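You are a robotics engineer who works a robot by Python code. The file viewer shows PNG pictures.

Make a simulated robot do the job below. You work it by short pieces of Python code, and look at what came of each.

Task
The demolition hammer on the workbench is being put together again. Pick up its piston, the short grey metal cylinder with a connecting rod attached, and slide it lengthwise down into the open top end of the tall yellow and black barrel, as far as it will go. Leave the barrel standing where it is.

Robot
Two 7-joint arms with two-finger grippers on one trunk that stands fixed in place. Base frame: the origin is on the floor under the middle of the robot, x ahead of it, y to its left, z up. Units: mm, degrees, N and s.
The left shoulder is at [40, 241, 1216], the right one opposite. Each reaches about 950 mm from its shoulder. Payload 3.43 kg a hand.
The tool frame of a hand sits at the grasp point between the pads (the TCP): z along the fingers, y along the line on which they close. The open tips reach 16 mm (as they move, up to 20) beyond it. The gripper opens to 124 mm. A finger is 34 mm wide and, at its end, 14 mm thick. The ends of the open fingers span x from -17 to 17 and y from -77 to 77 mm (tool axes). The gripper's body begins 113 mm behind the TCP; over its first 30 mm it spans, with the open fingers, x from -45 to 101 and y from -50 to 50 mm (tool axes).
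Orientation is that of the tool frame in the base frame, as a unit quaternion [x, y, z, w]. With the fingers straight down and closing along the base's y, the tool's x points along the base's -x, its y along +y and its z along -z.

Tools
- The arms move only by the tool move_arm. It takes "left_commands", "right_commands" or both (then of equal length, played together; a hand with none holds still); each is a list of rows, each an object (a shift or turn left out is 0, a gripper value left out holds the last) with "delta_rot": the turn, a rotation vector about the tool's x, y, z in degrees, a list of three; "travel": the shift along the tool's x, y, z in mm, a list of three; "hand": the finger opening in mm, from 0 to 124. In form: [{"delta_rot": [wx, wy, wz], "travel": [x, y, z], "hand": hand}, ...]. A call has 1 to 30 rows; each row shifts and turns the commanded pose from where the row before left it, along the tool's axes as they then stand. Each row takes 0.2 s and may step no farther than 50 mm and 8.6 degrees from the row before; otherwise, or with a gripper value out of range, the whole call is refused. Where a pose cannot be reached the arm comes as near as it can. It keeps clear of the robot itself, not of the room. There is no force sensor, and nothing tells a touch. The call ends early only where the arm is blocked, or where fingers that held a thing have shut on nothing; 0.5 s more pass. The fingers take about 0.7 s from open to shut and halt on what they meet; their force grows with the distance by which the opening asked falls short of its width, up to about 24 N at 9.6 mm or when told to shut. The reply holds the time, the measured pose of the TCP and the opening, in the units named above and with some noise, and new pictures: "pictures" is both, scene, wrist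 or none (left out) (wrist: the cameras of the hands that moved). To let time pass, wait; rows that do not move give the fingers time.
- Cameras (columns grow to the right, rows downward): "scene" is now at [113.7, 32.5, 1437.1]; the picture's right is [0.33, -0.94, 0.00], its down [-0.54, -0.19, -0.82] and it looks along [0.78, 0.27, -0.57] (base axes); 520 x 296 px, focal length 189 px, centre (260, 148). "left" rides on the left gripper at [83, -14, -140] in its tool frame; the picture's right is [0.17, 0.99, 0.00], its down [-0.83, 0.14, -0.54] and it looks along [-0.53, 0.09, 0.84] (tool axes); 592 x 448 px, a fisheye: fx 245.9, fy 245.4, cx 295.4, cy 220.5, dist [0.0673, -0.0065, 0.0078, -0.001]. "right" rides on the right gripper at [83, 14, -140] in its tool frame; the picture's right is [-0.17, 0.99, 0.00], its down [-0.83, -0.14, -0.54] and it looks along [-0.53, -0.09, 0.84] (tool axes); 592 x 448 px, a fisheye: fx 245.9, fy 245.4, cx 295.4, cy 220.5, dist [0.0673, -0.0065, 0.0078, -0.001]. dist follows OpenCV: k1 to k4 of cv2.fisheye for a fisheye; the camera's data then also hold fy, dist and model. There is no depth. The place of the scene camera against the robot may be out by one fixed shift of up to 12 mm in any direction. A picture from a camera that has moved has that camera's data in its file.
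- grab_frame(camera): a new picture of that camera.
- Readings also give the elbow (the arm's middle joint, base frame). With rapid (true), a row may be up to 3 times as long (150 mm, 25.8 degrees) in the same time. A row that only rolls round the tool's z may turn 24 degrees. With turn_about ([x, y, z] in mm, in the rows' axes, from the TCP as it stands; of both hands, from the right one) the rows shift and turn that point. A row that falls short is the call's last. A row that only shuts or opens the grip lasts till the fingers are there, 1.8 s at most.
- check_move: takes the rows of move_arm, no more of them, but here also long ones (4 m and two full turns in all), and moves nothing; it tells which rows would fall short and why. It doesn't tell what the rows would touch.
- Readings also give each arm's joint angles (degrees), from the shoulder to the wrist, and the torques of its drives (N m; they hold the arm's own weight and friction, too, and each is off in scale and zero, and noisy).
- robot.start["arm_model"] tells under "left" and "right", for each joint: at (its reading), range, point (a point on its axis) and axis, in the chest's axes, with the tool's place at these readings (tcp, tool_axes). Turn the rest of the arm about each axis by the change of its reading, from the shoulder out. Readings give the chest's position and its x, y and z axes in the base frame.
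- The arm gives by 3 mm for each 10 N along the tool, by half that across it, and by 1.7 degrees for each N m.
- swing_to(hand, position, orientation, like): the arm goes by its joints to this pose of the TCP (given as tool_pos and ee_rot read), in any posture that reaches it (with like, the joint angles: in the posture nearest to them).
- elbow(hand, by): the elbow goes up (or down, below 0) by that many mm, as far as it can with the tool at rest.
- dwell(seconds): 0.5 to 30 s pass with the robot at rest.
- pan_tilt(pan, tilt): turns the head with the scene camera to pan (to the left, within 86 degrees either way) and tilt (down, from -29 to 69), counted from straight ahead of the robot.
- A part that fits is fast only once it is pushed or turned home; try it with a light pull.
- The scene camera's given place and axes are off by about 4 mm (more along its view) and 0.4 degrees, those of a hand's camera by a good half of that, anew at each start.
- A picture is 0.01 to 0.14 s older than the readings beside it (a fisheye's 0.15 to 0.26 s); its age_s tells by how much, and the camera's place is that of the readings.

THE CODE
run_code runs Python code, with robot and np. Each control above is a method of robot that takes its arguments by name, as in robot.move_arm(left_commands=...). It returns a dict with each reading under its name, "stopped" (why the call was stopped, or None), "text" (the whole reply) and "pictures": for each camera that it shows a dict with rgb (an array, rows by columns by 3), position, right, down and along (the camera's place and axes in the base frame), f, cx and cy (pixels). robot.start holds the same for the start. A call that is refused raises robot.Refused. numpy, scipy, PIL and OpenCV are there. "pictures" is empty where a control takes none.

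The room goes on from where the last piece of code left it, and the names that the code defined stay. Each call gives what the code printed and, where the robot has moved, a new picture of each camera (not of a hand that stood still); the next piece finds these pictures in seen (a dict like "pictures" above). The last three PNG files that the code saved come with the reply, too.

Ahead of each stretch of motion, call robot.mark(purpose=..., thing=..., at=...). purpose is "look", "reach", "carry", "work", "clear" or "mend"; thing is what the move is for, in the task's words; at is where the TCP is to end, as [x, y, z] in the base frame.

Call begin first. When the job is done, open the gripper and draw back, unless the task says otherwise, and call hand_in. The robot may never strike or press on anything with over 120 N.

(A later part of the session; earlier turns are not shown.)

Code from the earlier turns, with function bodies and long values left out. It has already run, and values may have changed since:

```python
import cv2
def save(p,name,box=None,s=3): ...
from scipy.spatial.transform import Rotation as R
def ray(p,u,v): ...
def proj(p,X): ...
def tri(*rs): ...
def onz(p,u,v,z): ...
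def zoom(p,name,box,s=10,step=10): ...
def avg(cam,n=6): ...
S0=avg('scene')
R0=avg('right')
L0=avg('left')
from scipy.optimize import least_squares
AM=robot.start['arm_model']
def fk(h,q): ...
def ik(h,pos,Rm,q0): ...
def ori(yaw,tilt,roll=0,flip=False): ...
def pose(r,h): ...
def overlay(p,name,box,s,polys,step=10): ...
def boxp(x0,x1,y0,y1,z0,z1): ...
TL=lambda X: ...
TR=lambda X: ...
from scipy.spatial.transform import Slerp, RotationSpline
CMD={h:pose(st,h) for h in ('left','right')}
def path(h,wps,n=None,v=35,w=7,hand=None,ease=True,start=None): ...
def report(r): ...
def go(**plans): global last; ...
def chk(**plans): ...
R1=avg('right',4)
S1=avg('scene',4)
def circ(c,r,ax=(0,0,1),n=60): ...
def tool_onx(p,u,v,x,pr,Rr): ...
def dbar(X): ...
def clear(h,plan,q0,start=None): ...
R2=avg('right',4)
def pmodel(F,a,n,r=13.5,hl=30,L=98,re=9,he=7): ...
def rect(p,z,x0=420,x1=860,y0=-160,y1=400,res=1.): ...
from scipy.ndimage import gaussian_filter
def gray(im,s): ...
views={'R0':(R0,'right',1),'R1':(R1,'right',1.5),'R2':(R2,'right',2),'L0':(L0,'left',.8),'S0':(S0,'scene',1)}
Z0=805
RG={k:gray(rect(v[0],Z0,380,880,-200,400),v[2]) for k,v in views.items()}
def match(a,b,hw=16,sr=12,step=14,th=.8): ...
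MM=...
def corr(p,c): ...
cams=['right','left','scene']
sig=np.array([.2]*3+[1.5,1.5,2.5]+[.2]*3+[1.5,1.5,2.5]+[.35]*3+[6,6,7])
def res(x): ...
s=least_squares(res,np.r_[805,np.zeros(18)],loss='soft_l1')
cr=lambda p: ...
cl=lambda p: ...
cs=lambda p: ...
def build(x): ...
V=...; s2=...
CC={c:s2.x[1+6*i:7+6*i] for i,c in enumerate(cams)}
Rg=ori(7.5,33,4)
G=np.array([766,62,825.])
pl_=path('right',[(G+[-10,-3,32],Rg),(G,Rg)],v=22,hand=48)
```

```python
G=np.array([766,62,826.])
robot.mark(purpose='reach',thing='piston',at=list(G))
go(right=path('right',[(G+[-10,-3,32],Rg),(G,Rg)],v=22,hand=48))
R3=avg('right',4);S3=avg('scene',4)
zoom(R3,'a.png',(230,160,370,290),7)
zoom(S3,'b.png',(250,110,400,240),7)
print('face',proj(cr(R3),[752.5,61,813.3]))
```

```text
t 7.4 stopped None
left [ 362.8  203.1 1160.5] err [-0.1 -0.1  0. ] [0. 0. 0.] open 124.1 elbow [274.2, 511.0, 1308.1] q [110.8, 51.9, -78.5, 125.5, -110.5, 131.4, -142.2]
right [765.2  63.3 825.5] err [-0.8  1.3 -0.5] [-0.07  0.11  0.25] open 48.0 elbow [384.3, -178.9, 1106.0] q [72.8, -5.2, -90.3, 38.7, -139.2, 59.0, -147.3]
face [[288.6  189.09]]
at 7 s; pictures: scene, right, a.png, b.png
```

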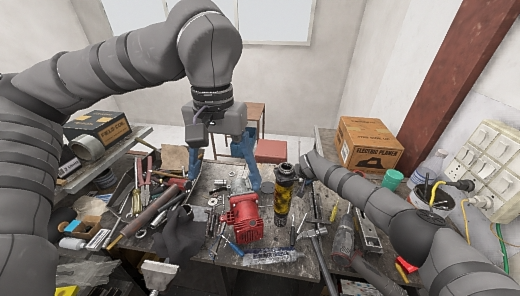

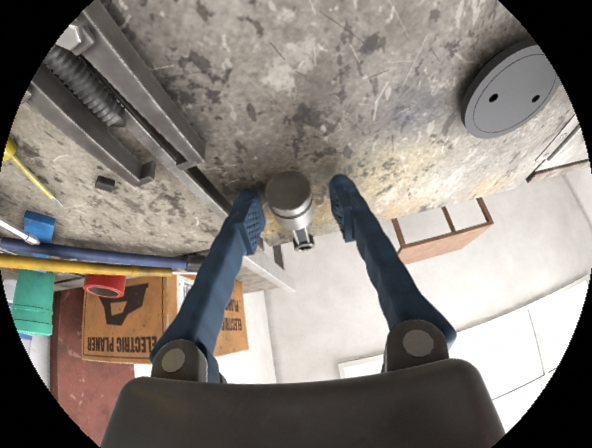

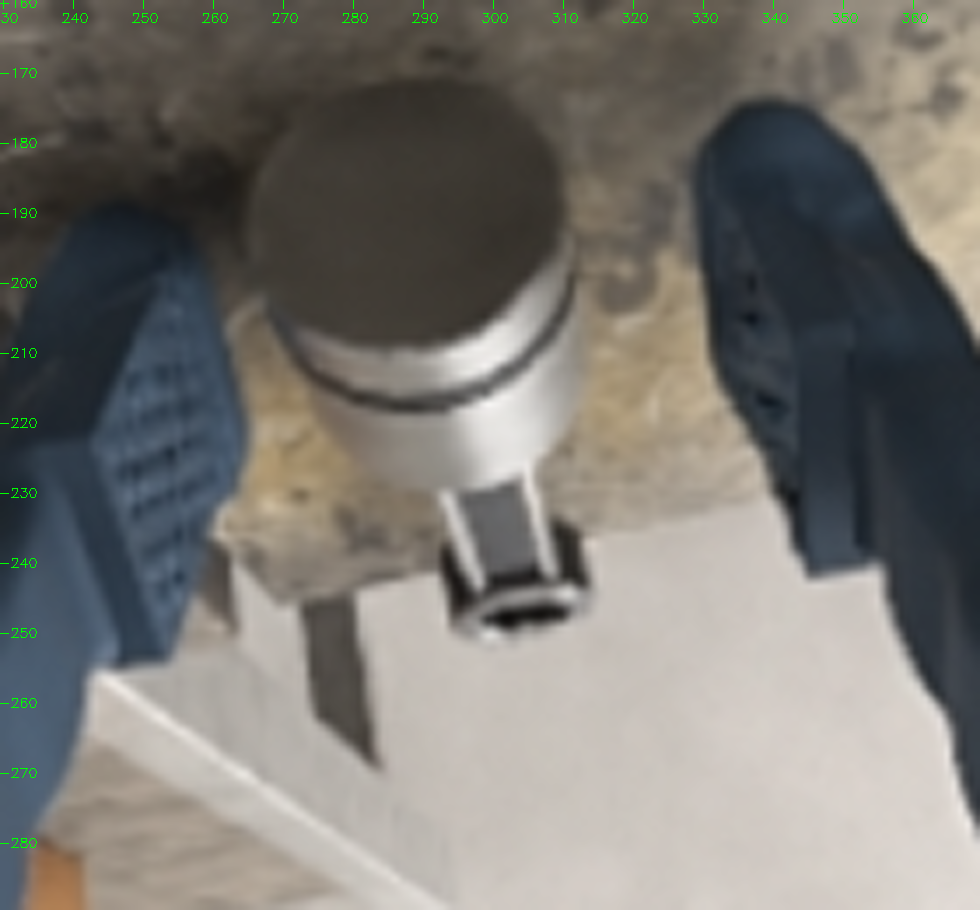

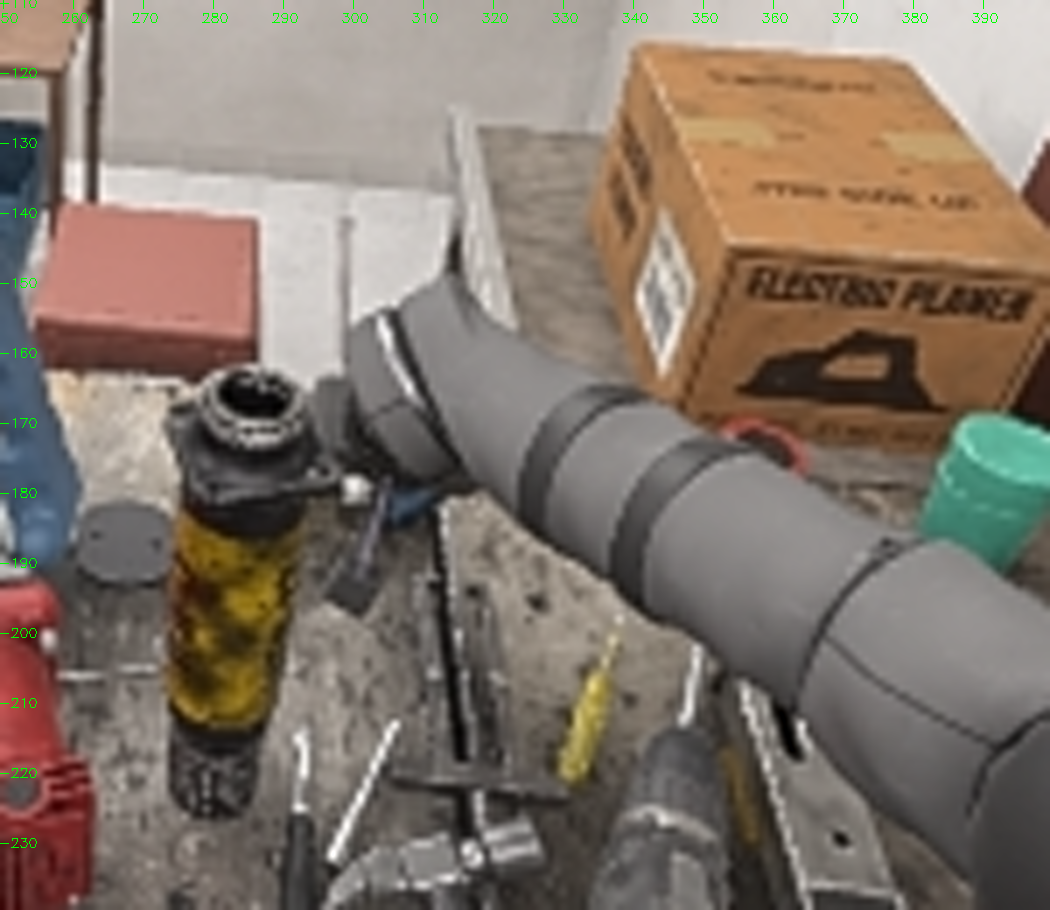

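```python
pr,Rr=pose(last,'right')
F,e=tri(ray(cr(R3),287.3,190.3),ray(cr(R2),296.8,139.5));print('face',F,e,Rr.T@(F-pr))
E,e=tri(ray(cr(R3),304,247.2),ray(cr(R2),306.7,195.3));print('eye top',E,e,Rr.T@(E-pr))
a=E-F;a[2]=0;L=np.linalg.norm(a);a/=L;print(L,np.degrees(np.arctan2(a[1],a[0])))
M=pmodel(F,a,np.array([0,0,1.]),r=14.2,hl=35,L=L,re=10.5,he=E[2]-F[2])
overlay(cr(R3),'a.png',(255,160,325,260),10,M)
overlay(cr(R2),'b.png',(265,120,335,210),11,M)
```

```text
face [749.31  59.95 816.15] [0.1, 0.1] [18.63 -1.82 -1.03]
eye top [848.39  72.19 820.41] [0.2, 0.2] [-67.56  -2.74  49.53]
99.83413914618423 7.04452909324465
at 7 s; pictures: a.png, b.png
```

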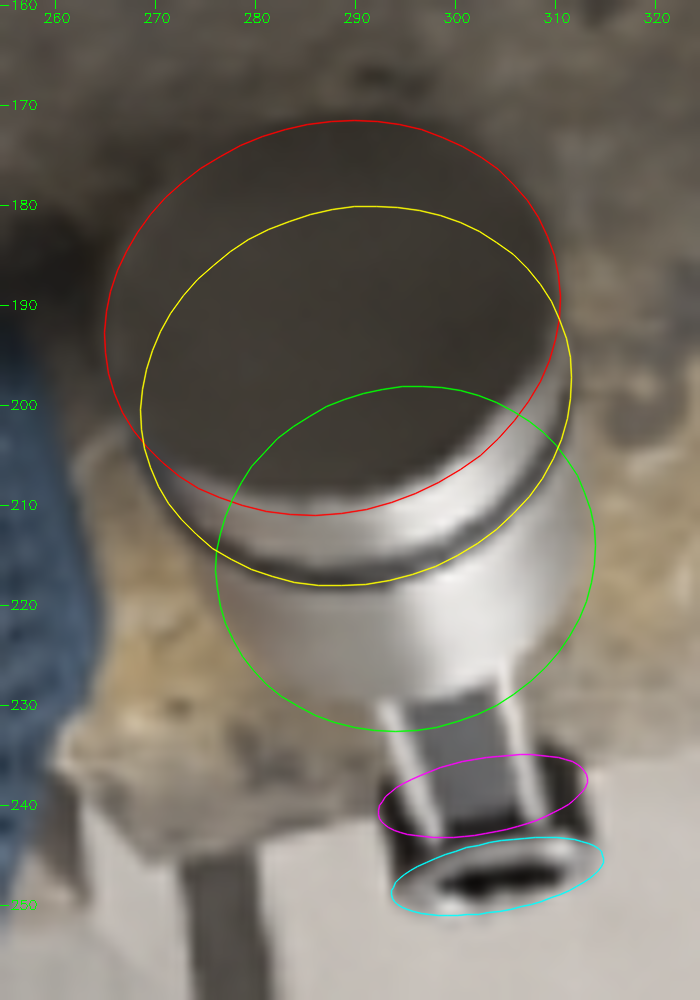

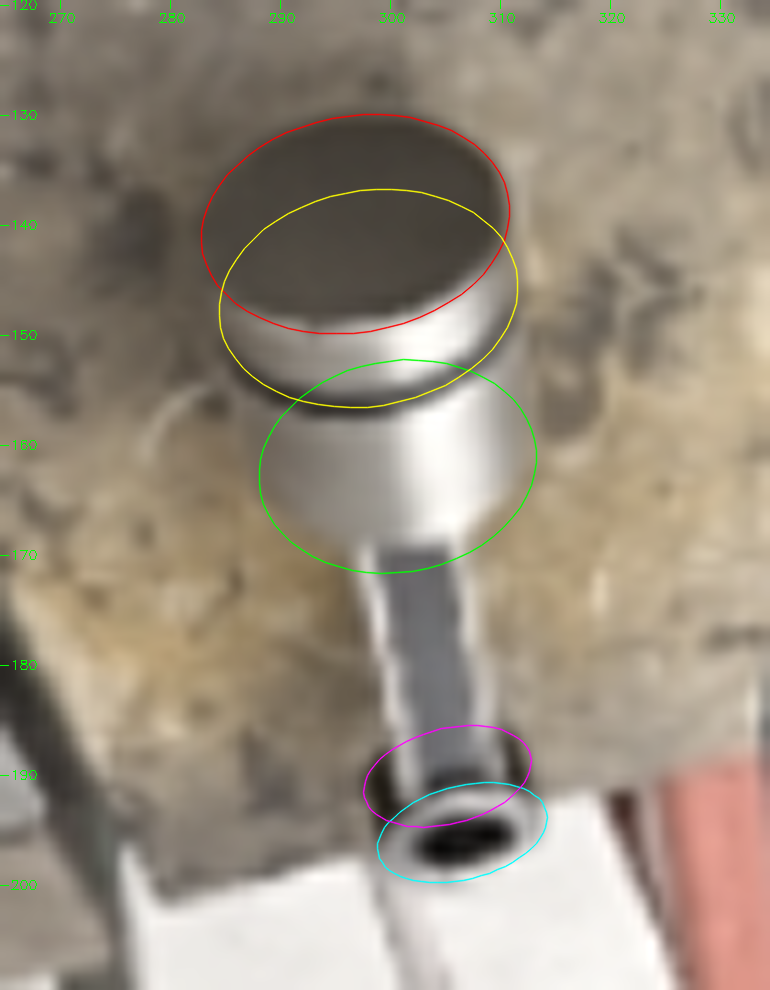

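```python
G2=G+Rg@[0,-1.5,0]
robot.mark(purpose='reach',thing='piston',at=list(G2))
pl_=path('right',[(G2,Rg)],n=1,hand=34)
pl_[0].append({'hand':0})
go(right=pl_)
R4=avg('right',3)
zoom(R4,'a.png',(230,160,370,290),7)
```

```text
t 8.4 stopped None
left [ 362.9  203.2 1160.5] err [0. 0. 0.] [0. 0. 0.] open 124.1 elbow [274.2, 511.0, 1308.1] q [110.8, 51.9, -78.5, 125.5, -110.5, 131.4, -142.2]
right [765.4  62.2 825.2] err [-0.8   1.68 -0.7 ] [-0.07  0.11  0.25] open 31.0 elbow [387.0, -176.7, 1111.1] q [72.8, -5.1, -90.4, 38.8, -139.2, 59.0, -147.3]
at 8 s; pictures: scene, right, a.png
```

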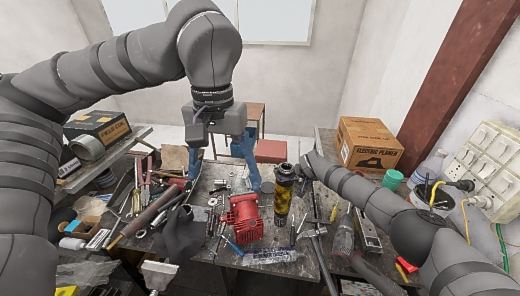

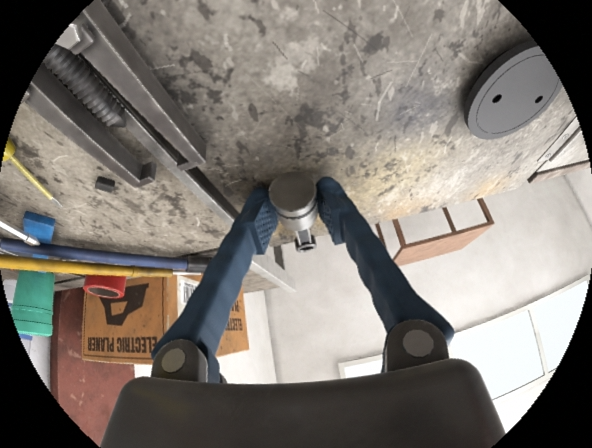

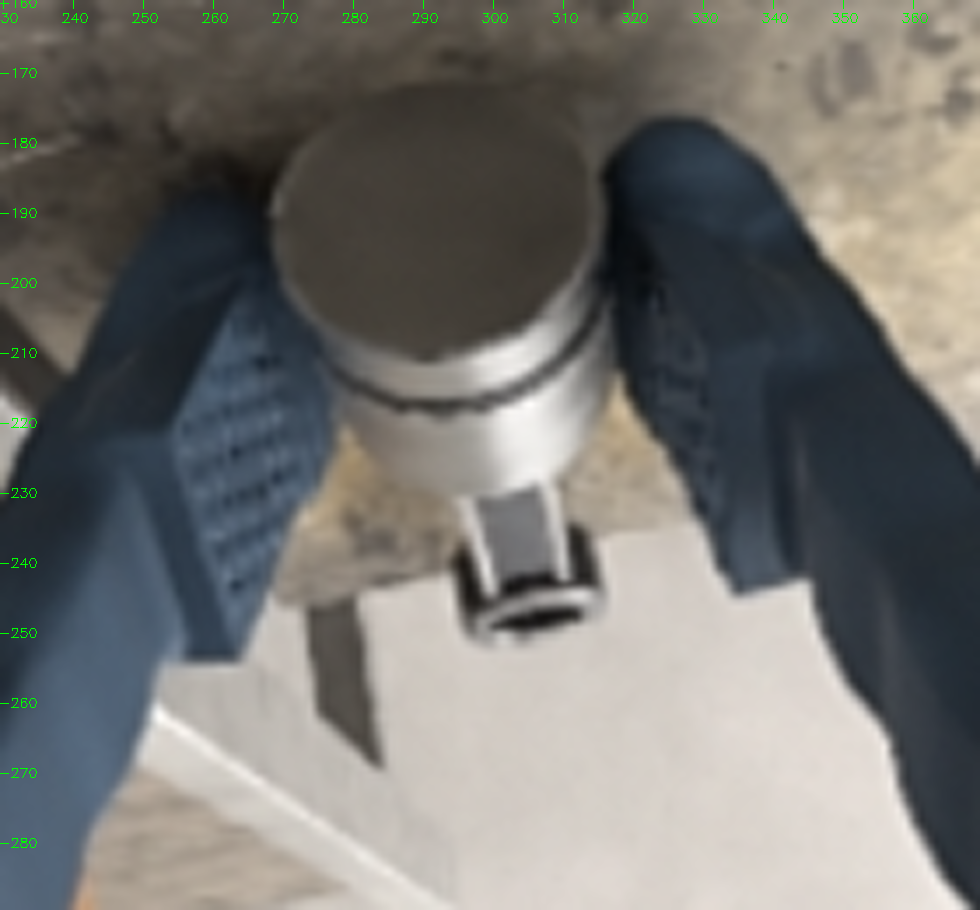

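```python
print('yellow plug',tri(ray(R1,77,257),ray(S1,461,189)))
print('socket',tri(ray(R1,97,270),ray(S1,455,172)))
pr,Rr=pose(last,'right')
Ft=np.array([18.6,0,-1.]);at=np.array([-np.cos(np.radians(33)),0,np.sin(np.radians(33))]);nt=Rr.T@[0,0,1.]
nt-=at*(at@nt);nt/=np.linalg.norm(nt)
H=np.array([510,-25,1150.]);RH=ori(65,80,0)
plR=path('right',[([756,57,862],Rg),([717,33,925],ori(9,33,4)),([660,-5,1010],ori(16,38,3)),([580,-35,1100],ori(38,57,2)),(H,RH)],v=36,w=6.5)
print(len(plR[0]))
clear('right',plR,last['right_joint angles']);chk(right=plR)
def leftgrip(Fw,aw,nw,L=100,back=0):
    z=-aw;y=nw if nw[1]>0 else -nw;y=y-z*(y@z);y/=np.linalg.norm(y)
    return Fw+aw*(L+back),np.array([np.cross(y,z),y,z]).T
pL,RL=leftgrip(H+RH@Ft,RH@at,RH@nt)
print(pL,RL)
q,e=ik('left',pL,RL,np.array(AM['left']['at']));print(q,e,fk('left',q)[2][[3,5]])
q,e=ik('left',[541,104,1200],ori(-25,0),q);print(q,e,fk('left',q)[2][[3,5]])
q,e=ik('right',H,RH,np.array([100,30,-90,110,-130,60,-140.]));print(q,fk('right',q)[2][[3,5]])
```

```text
yellow plug (array([ 736.42, -439.71,  989.83]), [10.7, 10.7])
socket (array([ 842.89, -474.86,  970.81]), [1.4, 1.4])
22
[765.  60. 830.] e 0.0 forearm 26 cam 32 body 75 fing 145 [  73.   -4.  -91.   40. -140.   60. -147.]
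[763.  60. 841.] e 0.0 forearm 26 cam 31 body 73 fing 142 [  74.   -3.  -91.   43. -140.   61. -146.]
[758.  58. 857.] e 0.0 forearm 25 cam 29 body 68 fing 138 [  76.   -1.  -91.   48. -141.   64. -144.]
[749.  54. 876.] e 0.0 forearm 27 cam 27 body 60 fing 129 [  78.    2.  -92.   55. -141.   67. -142.]
[734.  44. 900.] e 0.0 forearm 35 cam 31 body 40 fing 115 [  80.    6.  -92.   63. -142.   70. -140.]
[716.  32. 927.] e 0.0 forearm 49 cam 36 body 29 fing 99 [  83.   11.  -93.   72. -143.   74. -139.]
[698.  20. 954.] e 0.0 forearm 70 cam 47 body 38 fing 85 [  85.   16.  -93.   81. -144.   75. -138.]
[680.   7. 982.] e 0.0 forearm 97 cam 58 body 39 fing 66 [  88.   20.  -92.   89. -144.   77. -137.]
[ 662.   -4. 1007.] e 0.0 forearm 124 cam 75 body 50 fing 58 [  90.   24.  -92.   96. -145.   78. -137.]
[ 645.  -13. 1030.] e 0.0 forearm 153 cam 101 body 71 fing 60 [  90.   29.  -91.  103. -146.   76. -137.]
[ 626.  -21. 1052.] e 0.0 forearm 184 cam 129 body 96 fing 65 [  90.   34.  -89.  110. -147.   73. -138.]
[ 608.  -29. 1072.] e 0.0 forearm 212 cam 155 body 122 fing 59 [  90.   39.  -88.  116. -147.   69. -139.]
[ 592.  -34. 1089.] e 0.0 forearm 237 cam 177 body 145 fing 58 [  89.   43.  -86.  120. -147.   64. -141.]
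[ 576.  -35. 1103.] e 0.0 forearm 256 cam 193 body 163 fing 60 [  88.   47.  -85.  124. -146.   58. -142.]
[ 562.  -35. 1115.] e 0.0 forearm 272 cam 206 body 178 fing 66 [  86.   50.  -83.  126. -143.   51. -144.]
[ 549.  -34. 1126.] e 0.0 forearm 286 cam 217 body 192 fing 71 [  85.   53.  -82.  128. -140.   43. -146.]
[ 537.  -33. 1135.] e 0.0 forearm 296 cam 225 body 203 fing 78 [  83.   56.  -82.  128. -136.   35. -149.]
[ 527.  -31. 1142.] e 0.0 forearm 302 cam 229 body 210 fing 84 [  83.   57.  -83.  128. -131.   27. -152.]
[ 519.  -29. 1146.] e 0.0 forearm 305 cam 230 body 214 fing 89 [  84.   58.  -85.  128. -126.   20. -155.]
[ 514.  -27. 1148.] e 0.0 forearm 305 cam 230 body 215 fing 92 [  85.   59.  -87.  128. -121.   15. -159.]
[ 511.  -26. 1150.] e 0.0 forearm 304 cam 230 body 216 fing 93 [  87.   59.  -90.  127. -117.   11. -161.]
[ 510.  -25. 1150.] e 0.0 forearm 304 cam 229 body 216 fing 94 [  88.   59.  -92.  127. -115.   10. -162.]
every row is in reach
[ 537.04   32.99 1204.99] [[-0.88  0.37 -0.29]
 [ 0.47  0.63 -0.62]
 [-0.05 -0.68 -0.73]]
[  92.27   32.24  -66.1    86.46  -90.    103.11 -172.  ] 40.295917290544544 [[ 364.28  412.47 1241.55]
 [ 563.6   184.79 1383.24]]
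[ 130.24   25.7  -111.47   92.02  -90.    100.98 -172.  ] 35.814301989891355 [[ 308.94  373.8  1428.69]
 [ 503.99  102.57 1433.79]]
[  94.05   58.91  -99.    127.05 -127.97    6.09 -146.33] [[ 255.38 -538.95 1226.3 ]
 [ 408.04 -243.67 1192.57]]
at 8 s; pictures: scene
```

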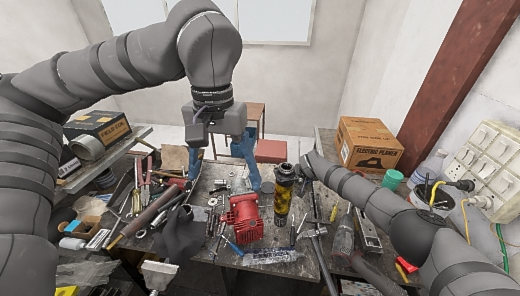

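```python
def simq(h,plan,q0,start=None):
    p,r=start or CMD[h];q=np.array(q0,float);Q=[];E_=[]
    for row in plan[0]:
        p=p+r@row['travel'];r=r@R.from_rotvec(row['delta_rot'],degrees=True).as_matrix()
        q,e=ik(h,p,r,q);Q.append(q);E_.append(e)
    return np.array(Q),max(E_)
for H_,yw,tl in (([560,-20,1170],30,88),([560,-20,1170],40,80),([540,-30,1150],100,62),([560,-30,1160],45,70)):
    H_=np.array(H_,float);RH_=ori(yw,tl,0)
    p1=path('right',[([756,57,862],Rg),([717,33,925],ori(9,33,4)),([660,-5,1010],ori(14,38,3)),([600,-30,1100],ori((14+yw)/2,(38+tl)/2,2)),(H_,RH_)],v=36,w=6.5)
    Q,e=simq('right',p1,last['right_joint angles']);print('\n',yw,tl,'R',round(e,1),Q[-1].round(),'q6min',Q[:,5].min().round(),fk('right',Q[-1])[2][3].round())
    pL,RL=leftgrip(H_+RH_@Ft,RH_@at,RH_@nt)
    for fl in (1,-1):
        RL2=RL@np.diag([fl,fl,1.])
        p2=path('left',[(pL,RL2)])
        Q,e=simq('left',p2,last['left_joint angles'])
        ax=np.cross(RL2[:,2],[0,0,-1]);Rv=R.from_rotvec(ax/np.linalg.norm(ax)*np.arccos(-RL2[2,2])).as_matrix()@RL2
        Q2,e2=simq('left',path('left',[([541,104,1200],Rv)],start=p2[1]),Q[-1],start=p2[1])
        print('  L',fl,len(p2[0]),round(e,1),Q[-1].round(),round(e2,1),Q2[-1].round(),'cam side',Rv[:,0])
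```

```text
30 88 R 49.3 [  36.   31.  -31.  131. -164.   58. -172.] q6min 58.0 [ 250. -416.  970.]
  L 1 16 186.2 [ 104.   27.  -78.   87.  -90.   94. -172.] 184.2 [ 143.   26. -124.  114.  -90.   72. -172.] cam side [-0.44  0.9   0.  ]
  L -1 22 30.9 [ 114.   -8. -144.   14.  -74.  164. -110.] 24.4 [ 141.   15. -133.   82.  -67.   95.  -50.] cam side [ 0.44 -0.9  -0.  ]

 40 80 R 9.0 [  49.   37.  -42.  131. -164.   65. -164.] q6min 60.0 [ 285. -444. 1032.]
  L 1 15 156.7 [  95.   28.  -68.   82.  -90.   99. -172.] 155.6 [ 138.   27. -118.  108.  -90.   81. -172.] cam side [-0.59  0.81  0.  ]
  L -1 24 22.2 [ 110.   -4. -136.   14.  -74.  164. -100.] 17.7 [ 140.   16. -132.   82.  -68.   96.  -40.] cam side [ 0.59 -0.81 -0.  ]

 100 62 R 76.4 [ 128.   29. -143.   90. -142.  -66.  -87.] q6min -66.0 [ 316. -402. 1398.]
  L 1 12 0.0 [  71.   46.  -51.  109.  -92.   72. -137.] 0.0 [ 116.   25.  -93.   82. -112.  126. -160.] cam side [-0.99 -0.11  0.  ]
  L -1 33 0.0 [ 68.  44. -46. 109. -96.  76.  43.] 0.0 [ 115.   25.  -90.   82. -115.  129.   19.] cam side [ 0.99  0.11 -0.  ]

 45 70 R 0.0 [  87.   51.  -81.  128. -150.   48. -139.] q6min 48.0 [ 293. -508. 1207.]
  L 1 15 140.9 [  85.   27.  -59.   79.  -90.  101. -172.] 140.4 [ 136.   27. -116.  105.  -90.   85. -172.] cam side [-0.66  0.75  0.  ]
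  L -1 25 19.0 [ 104.   -1. -127.   12.  -74.  164.  -94.] 16.2 [ 136.   19. -125.   82.  -76.  101.  -33.] cam side [ 0.66 -0.75 -0.  ]
at 8 s; pictures: none, as the robot has not moved
```

```python
qR_mid=np.array([92,26,-90,100,-140,82,-138.]);qL0=np.array(last['left_joint angles'])
lo,hi=np.array(AM['left']['range']).T
def pen(q): return np.r_[np.maximum(0,22-np.minimum(q-lo,hi-q)),max(0,40-abs(q[5])),max(0,abs(q[5])-125)]
def vert(RL):
    ax=np.cross(RL[:,2],[0,0,-1]);return R.from_rotvec(ax/np.linalg.norm(ax)*np.arccos(-RL[2,2])).as_matrix()@RL
sols=[]
for sgn in (1,-1):
  for q7 in (-140,-50,30):
    def f(x):
        qr,ql,qi=x[:7],x[7:14],x[14:]
        p,Rm,ptr=fk('right',qr);p2,R2_,_=fk('left',ql);p3,R3_,_=fk('left',qi)
        aw,nw=Rm@at,Rm@nt
        return np.r_[p+Rm@Ft+100*aw-p2,200*(R2_[:,2]+aw),200*(R2_[:,1]-sgn*nw),p3-[541,104,1200],200*(R3_[:,2]-[0,0,-1]),
            .3*pen(qr),.3*pen(ql),.3*pen(qi),.03*(qr-qR_mid),.03*(ql-qL0),.04*(qi-ql),.03*(p-[540,-40,1140])]
    x0=np.r_[qR_mid,qL0,qL0];x0[13]=x0[20]=q7
    s=least_squares(f,x0,max_nfev=80);sols.append(s)
    p,Rm,ptr=fk('right',s.x[:7])
    print(sgn,q7,round(s.cost,1),'\n',s.x.reshape(3,7).round(),p.round(),'z',Rm[:,2],'x',Rm[:,0],'rod',Rm@at,'Lx',fk('left',s.x[14:])[1][:,0],ptr[3].round())
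```

```text
1 -140 12.0 
 [[  96.   48.  -93.  124. -142.   40. -150.]
 [  92.   22.  -73.   48.  -85.  125.  -51.]
 [ 117.   25.  -94.   82. -110.  125.  -51.]] [ 562.   -4. 1144.] z [ 0.59  0.7  -0.4 ] x [-0.09 -0.43 -0.9 ] rod [0.4  0.75 0.53] Lx [ 0.41 -0.91  0.  ] [ 308. -492. 1243.]
1 -50 12.0 
 [[  96.   48.  -93.  124. -142.   40. -150.]
 [  92.   22.  -73.   48.  -85.  125.  -51.]
 [ 117.   25.  -94.   82. -110.  125.  -51.]] [ 562.   -4. 1144.] z [ 0.59  0.7  -0.4 ] x [-0.09 -0.43 -0.9 ] rod [0.4  0.75 0.53] Lx [ 0.41 -0.91  0.  ] [ 308. -492. 1243.]
1 30 12.0 
 [[  96.   48.  -93.  124. -142.   40. -150.]
 [  92.   22.  -73.   48.  -85.  125.  -51.]
 [ 117.   25.  -94.   82. -110.  125.  -51.]] [ 562.   -4. 1144.] z [ 0.59  0.7  -0.4 ] x [-0.09 -0.43 -0.9 ] rod [0.4  0.75 0.53] Lx [ 0.41 -0.91  0.  ] [ 308. -492. 1243.]
-1 -140 17.7 
 [[  45.   24.  -25.   93.  -81.   94. -151.]
 [  69.   24.  -72.   53.  -47.  126. -124.]
 [ 121.   24. -100.   82. -104.  120. -124.]] [ 493.  -19. 1168.] z [-0.29  0.96  0.04] x [-0.87 -0.28  0.4 ] rod [ 0.58  0.76 -0.31] Lx [-0.77 -0.64  0.  ] [ 300. -377.  994.]
-1 -50 116.9 
 [[ -45.  133.   43.  121. -132.  -36. -133.]
 [ -23.  131.   52.  126.  -52.   40. -146.]
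 [ 116.   25.  -93.   82. -112.  126. -146.]] [ 448.   -8. 1226.] z [ 0.05  0.98 -0.18] x [ 0.42 -0.18 -0.89] rod [-0.32  0.69  0.65] Lx [-0.94 -0.33 -0.  ] [ 243. -495. 1387.]
-1 30 35.0 
 [[ 144.   -0. -126.  126. -143.   77. -151.]
 [  84.   28. -102.   49.  -32.  127.   55.]
 [ 131.   21. -116.   82.  -86.  107.   55.]] [ 519.   28. 1150.] z [ 0.88  0.04 -0.47] x [-0.01 -0.99 -0.11] rod [ 0.49  0.86 -0.17] Lx [ 0.79  0.61 -0.  ] [ 268. -214. 1503.]
at 8 s; pictures: none, as the robot has not moved
```

```python
xs=sols[0].x
H,RH,_=fk('right',xs[:7]);RH=R.from_matrix(RH).as_matrix();H=np.array([555,-12,1144.])
robot.mark(purpose='carry',thing='piston',at=list(H))
go(right=path('right',[([757,56,862],Rg),([717,31,927],ori(9,33,4)),([665,-3,1003],ori(14,37,2))],v=30))
R5=avg('right',3)
zoom(R5,'a.png',(230,160,370,290),7)
```

```text
t 11.1 stopped None
left [ 362.9  203.2 1160.5] err [0. 0. 0.] [0. 0. 0.] open 124.1 elbow [274.2, 511.0, 1308.1] q [110.7, 51.9, -78.5, 125.5, -110.5, 131.4, -142.2]
right [ 664.5   -3.3 1003.1] err [-0.5 -0.3  0.1] [ 0.03  0.26 -0.23] open 31.0 elbow [390.6, -352.6, 1216.2] q [90.4, 22.2, -93.2, 94.1, -144.8, 79.8, -136.4]
at 11 s; pictures: scene, right, a.png
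```

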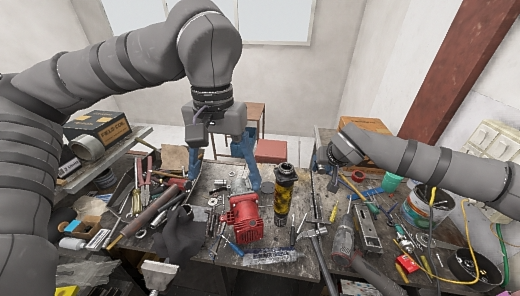

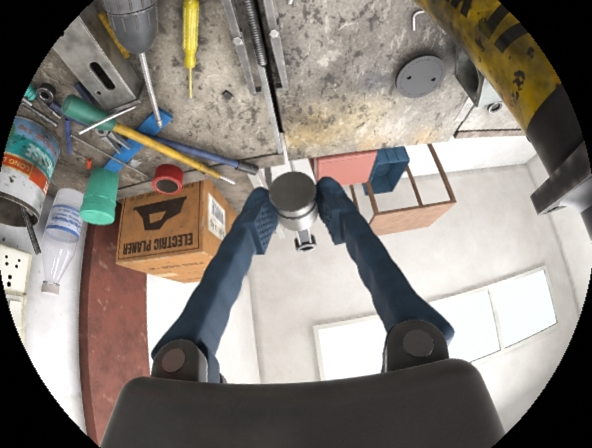

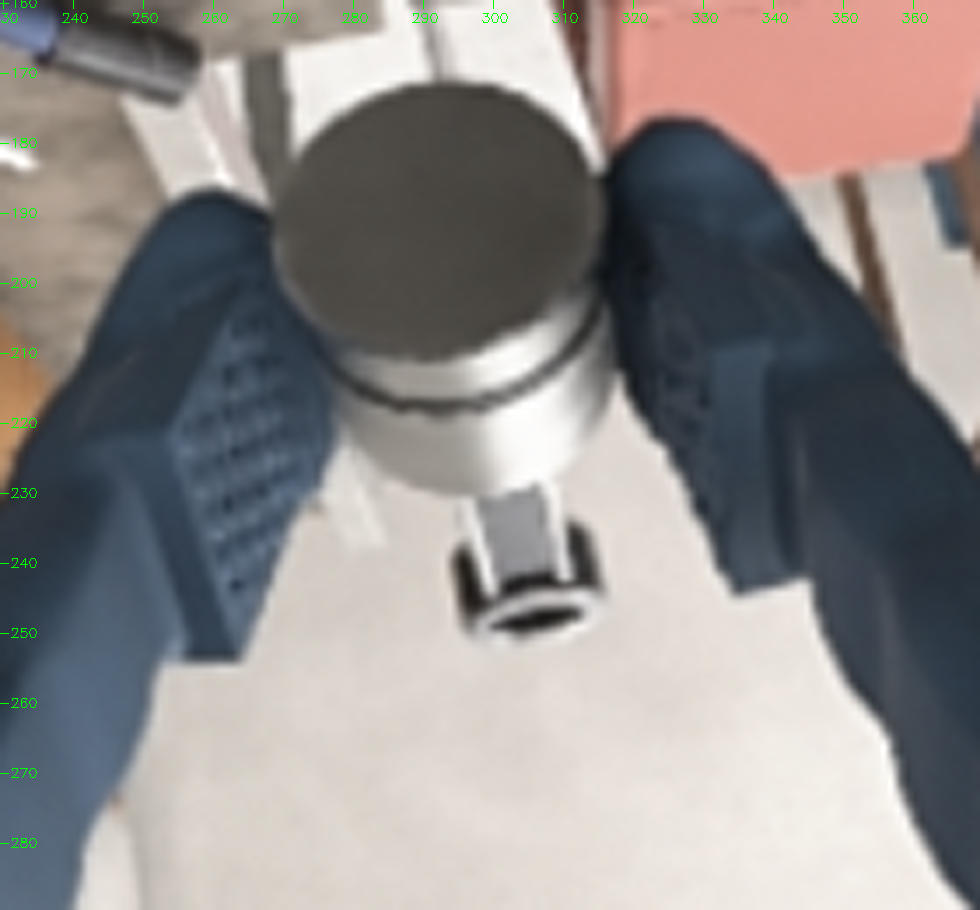

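```python
H=np.array([540,-20,1144.])
aw,nw=RH@at,RH@nt;Fw=H+RH@Ft
RL=np.array([np.cross(nw,-aw),nw,-aw]).T
pL=Fw+aw*100
print(pL,RL)
N=18
plR=path('right',[([600,-28,1095],Slerp([0,1],R.from_matrix([CMD['right'][1],RH]))(.45).as_matrix()),(H,RH)],n=N)
plL=path('left',[([490,160,1200],Slerp([0,1],R.from_matrix([CMD['left'][1],RL]))(.55).as_matrix()),(pL+aw*50,RL)],n=N+3,hand=44)
plR[0].extend([{'travel':[0,0,0]}]*3)
print(max(np.linalg.norm(r['delta_rot']) for r in plL[0]))
Q,e=simq('left',plL,last['left_joint angles']);print(e,Q[::2].round())
chk(left=plL,right=plR)
```

```text
[ 577.69   45.76 1181.06] [[ 0.77 -0.5  -0.4 ]
 [-0.59 -0.31 -0.75]
 [ 0.25  0.81 -0.53]]
8.310095379175669
0.00026577882153770146 [[ 111.   52.  -79.  125. -111.  132. -142.]
 [ 111.   50.  -80.  120. -110.  134. -140.]
 [ 111.   46.  -83.  110. -110.  138. -136.]
 [ 110.   42.  -85.   97. -109.  143. -131.]
 [ 108.   38.  -87.   85. -107.  147. -126.]
 [ 106.   34.  -87.   73. -106.  150. -118.]
 [ 102.   30.  -84.   63. -104.  151. -107.]
 [  98.   27.  -79.   54. -102.  149.  -92.]
 [  94.   24.  -71.   49.  -99.  143.  -73.]
 [  92.   23.  -66.   47.  -98.  137.  -59.]
 [  91.   22.  -64.   46.  -97.  134.  -54.]]
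every row is in reach
at 11 s; pictures: scene
```

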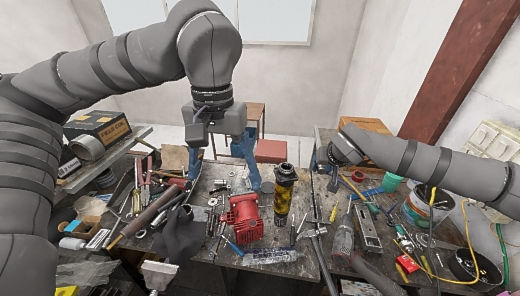

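```python
robot.mark(purpose='carry',thing='piston',at=list(H))
go(left=plL,right=plR)
R6=avg('right',4);L6=avg('left',4);S6=avg('scene',4);r6=last
pr,Rr=pose(last,'right')
M=pmodel(pr+Rr@Ft,Rr@at,Rr@nt,r=14.5,hl=31,L=100,re=10.5,he=6)
def around(p,X,name,polys,w=50,s=9):
    u,v=proj(p,X)[0].astype(int);hh,ww=p['rgb'].shape[:2]
    overlay(p,name,(max(0,u-w),max(0,v-w),min(ww,u+w),min(hh,v+w)),s,polys)
mid=pr+Rr@(Ft+60*at)
around(cl(L6),mid,'a.png',M,55,9);around(cs(S6),mid,'b.png',M,35,14);around(cr(R6),[541,104,1072],'c.png',[circ([541,104,1072],15.5)],50,9)
```

```text
t 15.7 stopped None
left [ 597.2   81.7 1208.7] err [-0.49 -1.33  0.97] [ 0.11 -0.07 -0.32] open 44.0 elbow [387.7, 358.0, 1249.1] q [93.9, 22.9, -71.3, 46.3, -89.6, 131.3, -53.6]
right [ 539.3  -19.8 1142.8] err [-0.7  0.2 -1.2] [0.16 0.09 0.24] open 31.0 elbow [293.9, -505.4, 1218.7] q [89.7, 51.4, -84.9, 128.8, -141.9, 44.8, -155.5]
at 16 s; pictures: scene, right, left, a.png, b.png, c.png
```

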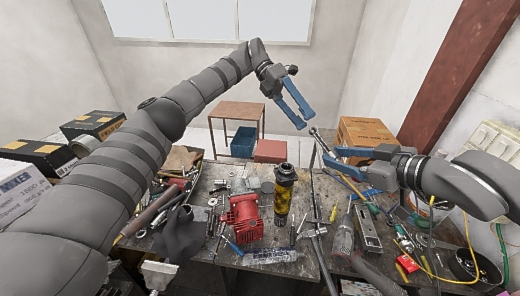

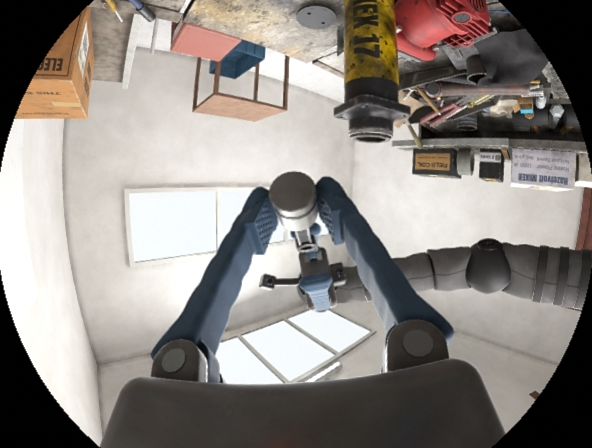

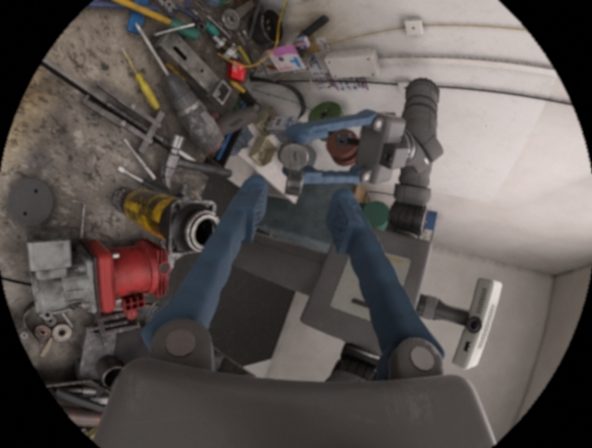

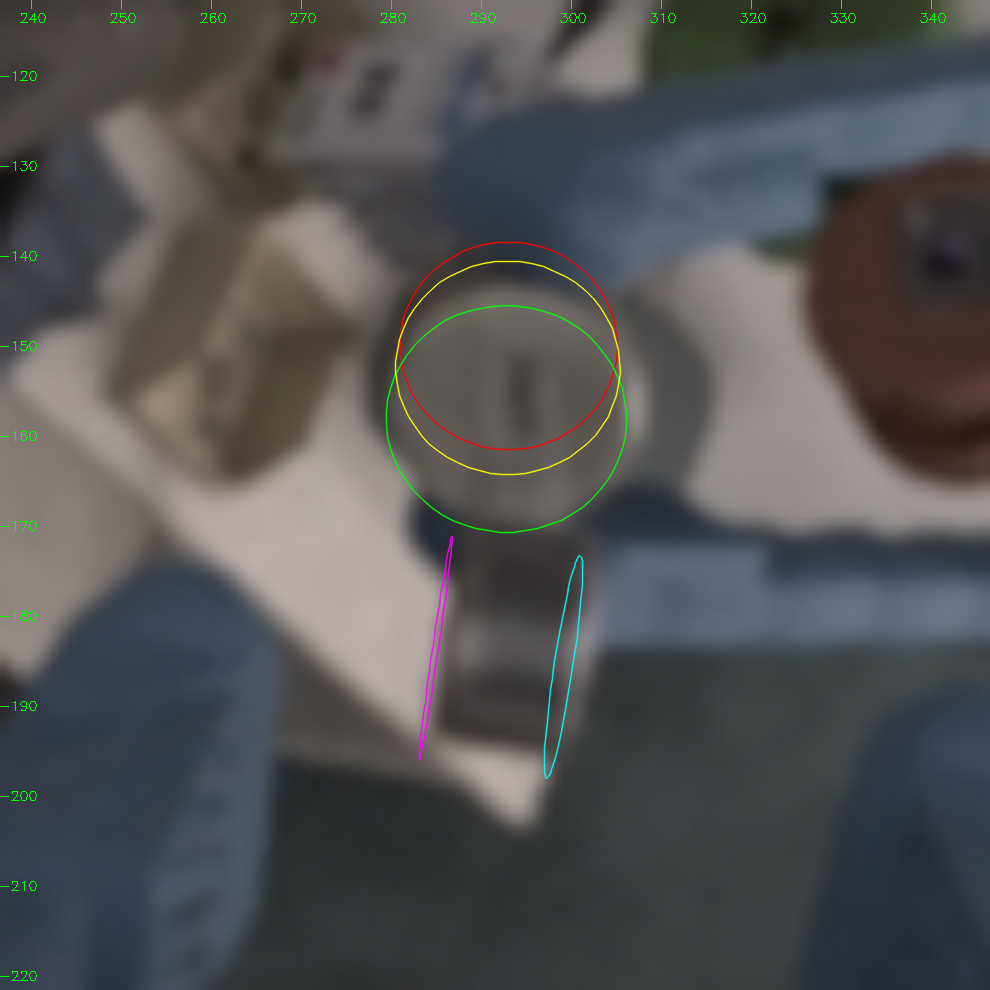

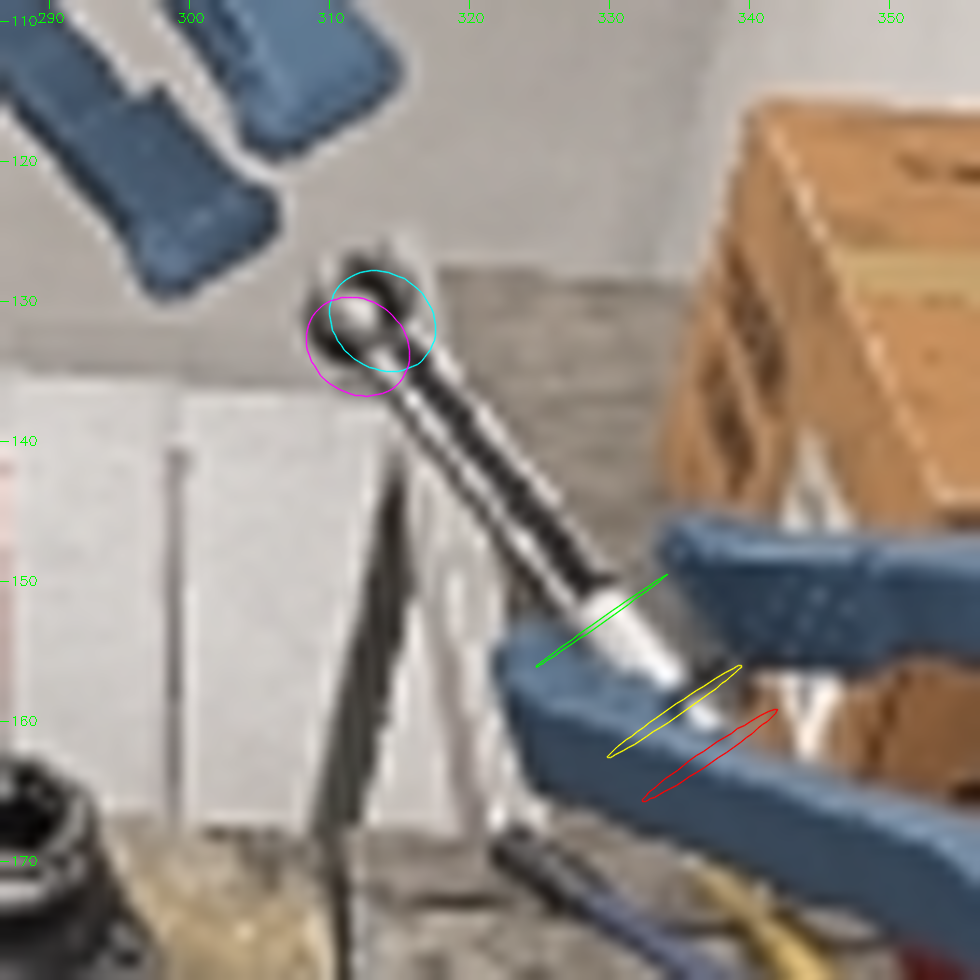

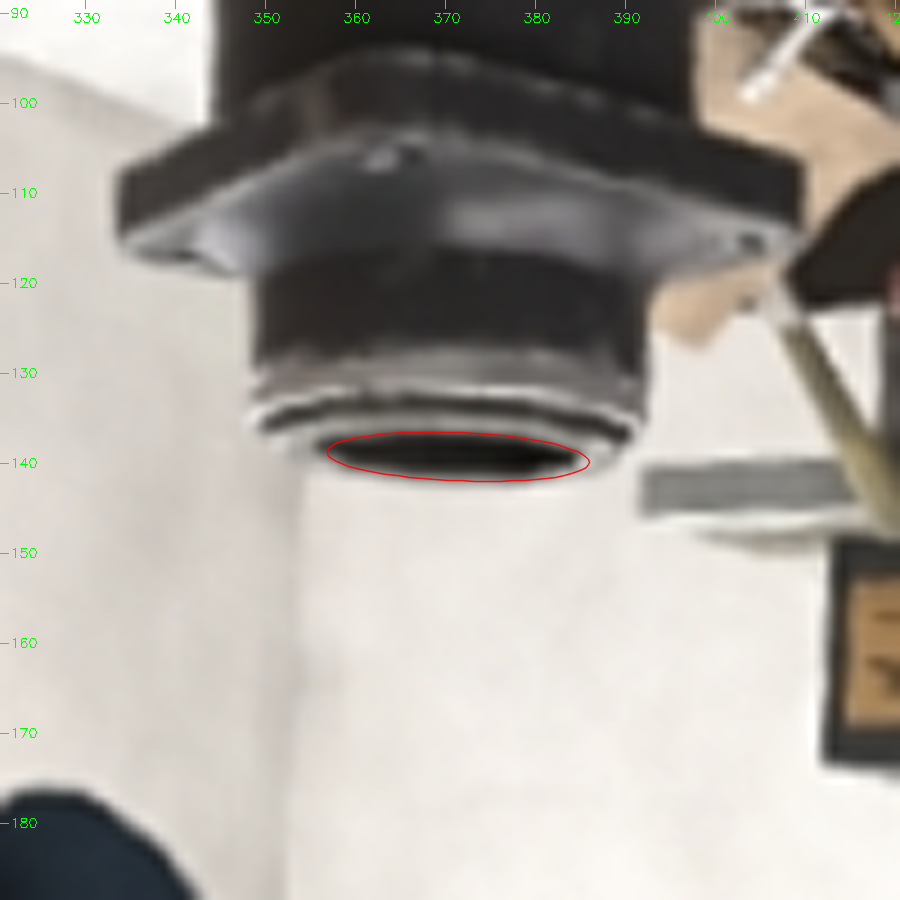

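```python
pl,Rl=pose(last,'left')
Ec,e=tri(ray(cl(L6),293.5,183),ray(cr(R6),304.7,242.3),ray(cs(S6),312.3,131));print(Ec,e,Rl.T@(Ec-pl),RL.T@(Ec-pL))
Hb,e=tri(ray(cl(L6),293.3,156.5),ray(cr(R6),298,213.5));print(Hb,e,Rl.T@(Hb-pl))
pG=pL+RL@[0.8,-0.3,-8]
robot.mark(purpose='reach',thing='connecting rod of the piston',at=list(pG))
go(left=path('left',[(pG,RL)],v=14,hand=30))
R7=avg('right',4);L7=avg('left',4);S7=avg('scene',4);r7=last
pl,Rl=pose(last,'left');print(Rl.T@(Ec-pl))
around(cl(L7),Ec,'a.png',[],60,8);around(cs(S7),Ec,'b.png',[],35,12);around(cr(R7),Ec,'c.png',[],50,9)
```

```text
[ 580.4    47.29 1182.  ] [1.5, 1.1, 1.1] [ 0.99 -2.49 46.61] [ 1.42 -1.08 -2.72]
[ 550.08   -6.03 1144.34] [1.1, 1.1] [  0.17  -1.18 118.56]
t 17.1 stopped None
left [ 580.8   50.3 1187. ] err [-0.85 -1.04  1.71] [ 0.11 -0.07 -0.32] open 29.9 elbow [385.4, 364.9, 1224.3] q [89.2, 23.7, -67.2, 55.5, -87.5, 122.4, -43.7]
right [ 539.3  -19.8 1142.9] err [-0.7  0.2 -1.1] [0.11 0.12 0.05] open 31.0 elbow [293.9, -505.4, 1218.7] q [89.7, 51.4, -84.9, 128.8, -141.9, 44.8, -155.5]
[ 0.25 -2.91  5.07]
at 17 s; pictures: scene, left, a.png, b.png, c.png
```

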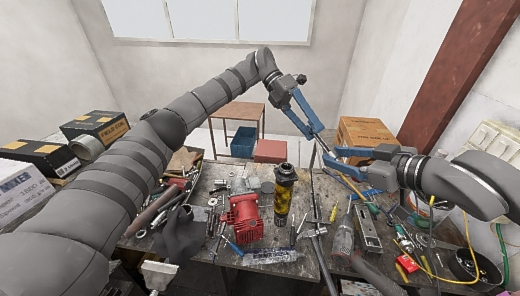

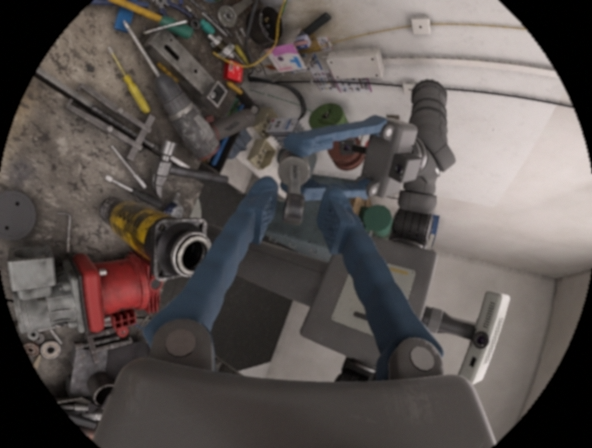

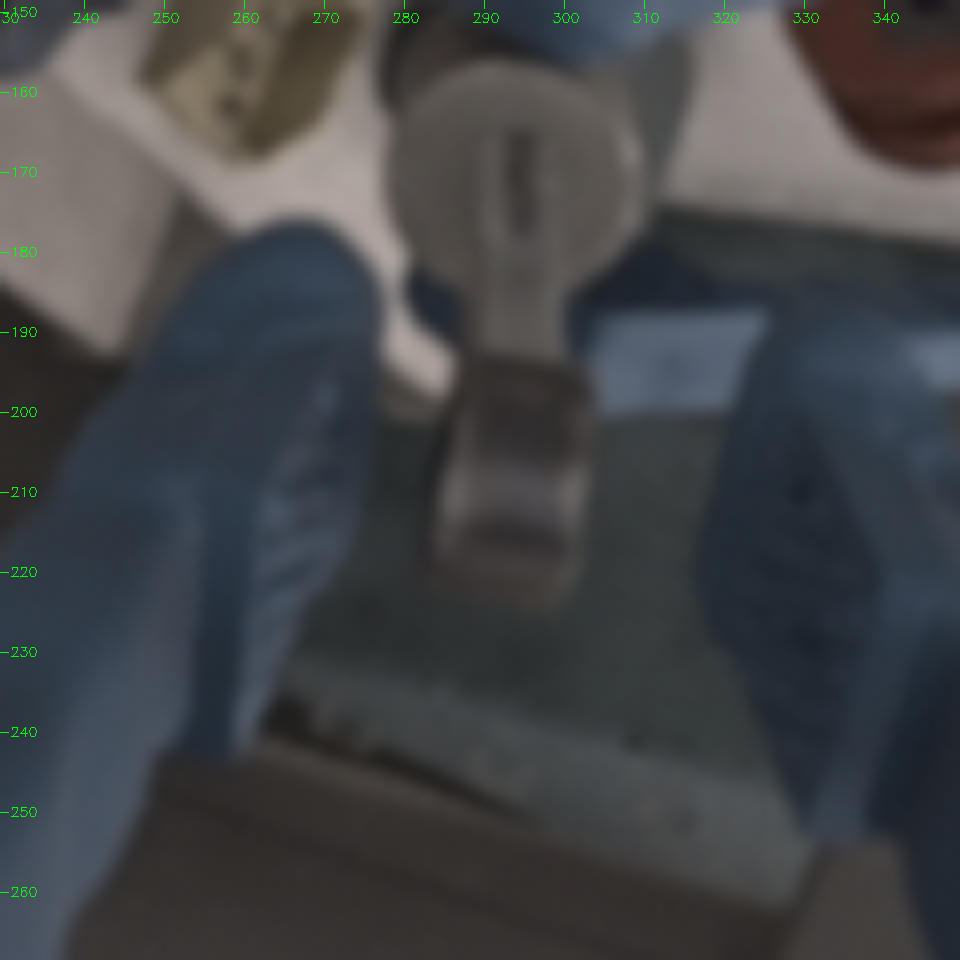

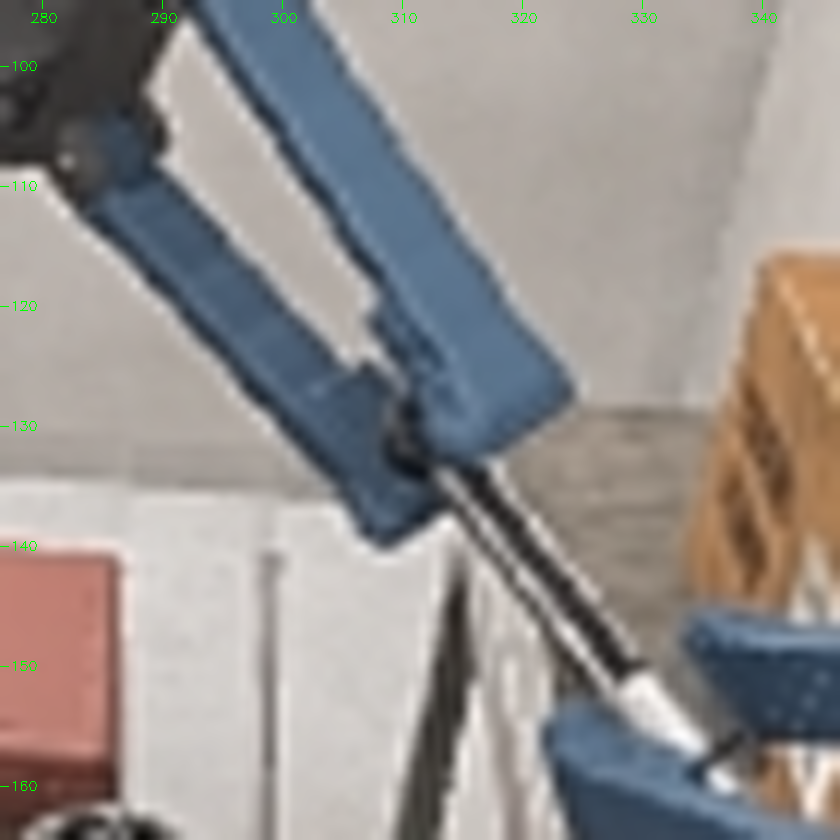

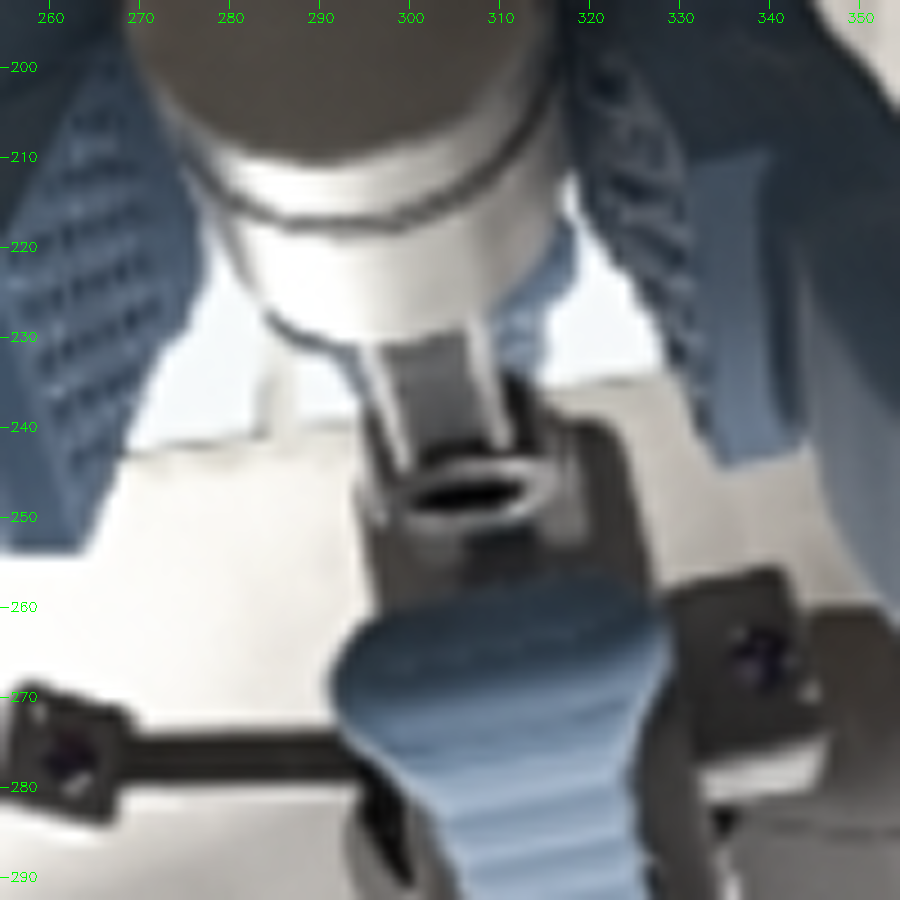

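```python
pG2=pG+RL@[0,-2.6,-2]
robot.mark(purpose='reach',thing='connecting rod of the piston',at=list(pG2))
pl_=path('left',[(pG2,RL)],n=1,hand=22);pl_[0].append({'hand':0})
go(left=pl_)
R8=avg('right',4);L8=avg('left',4);S8=avg('scene',4);r8=last
pl,Rl=pose(last,'left');print(Rl.T@(Ec-pl))
around(cl(L8),Ec,'a.png',[],60,8);around(cr(R8),Ec,'c.png',[],50,9)
```

```text
t 18.0 stopped None
left [ 582.3   52.8 1185.3] err [-1.45 -0.84  1.05] [ 0.09  0.03 -0.41] open 11.9 elbow [385.4, 364.9, 1224.3] q [89.3, 23.7, -67.5, 54.8, -87.6, 123.0, -44.7]
right [ 539.7  -19.6 1142.8] err [-0.3  0.4 -1.2] [0.06 0.2  0.07] open 31.0 elbow [293.9, -505.4, 1218.7] q [89.8, 51.3, -84.9, 128.7, -141.7, 44.7, -155.5]
[ 1.02 -0.02  6.62]
at 18 s; pictures: scene, left, a.png, c.png
```

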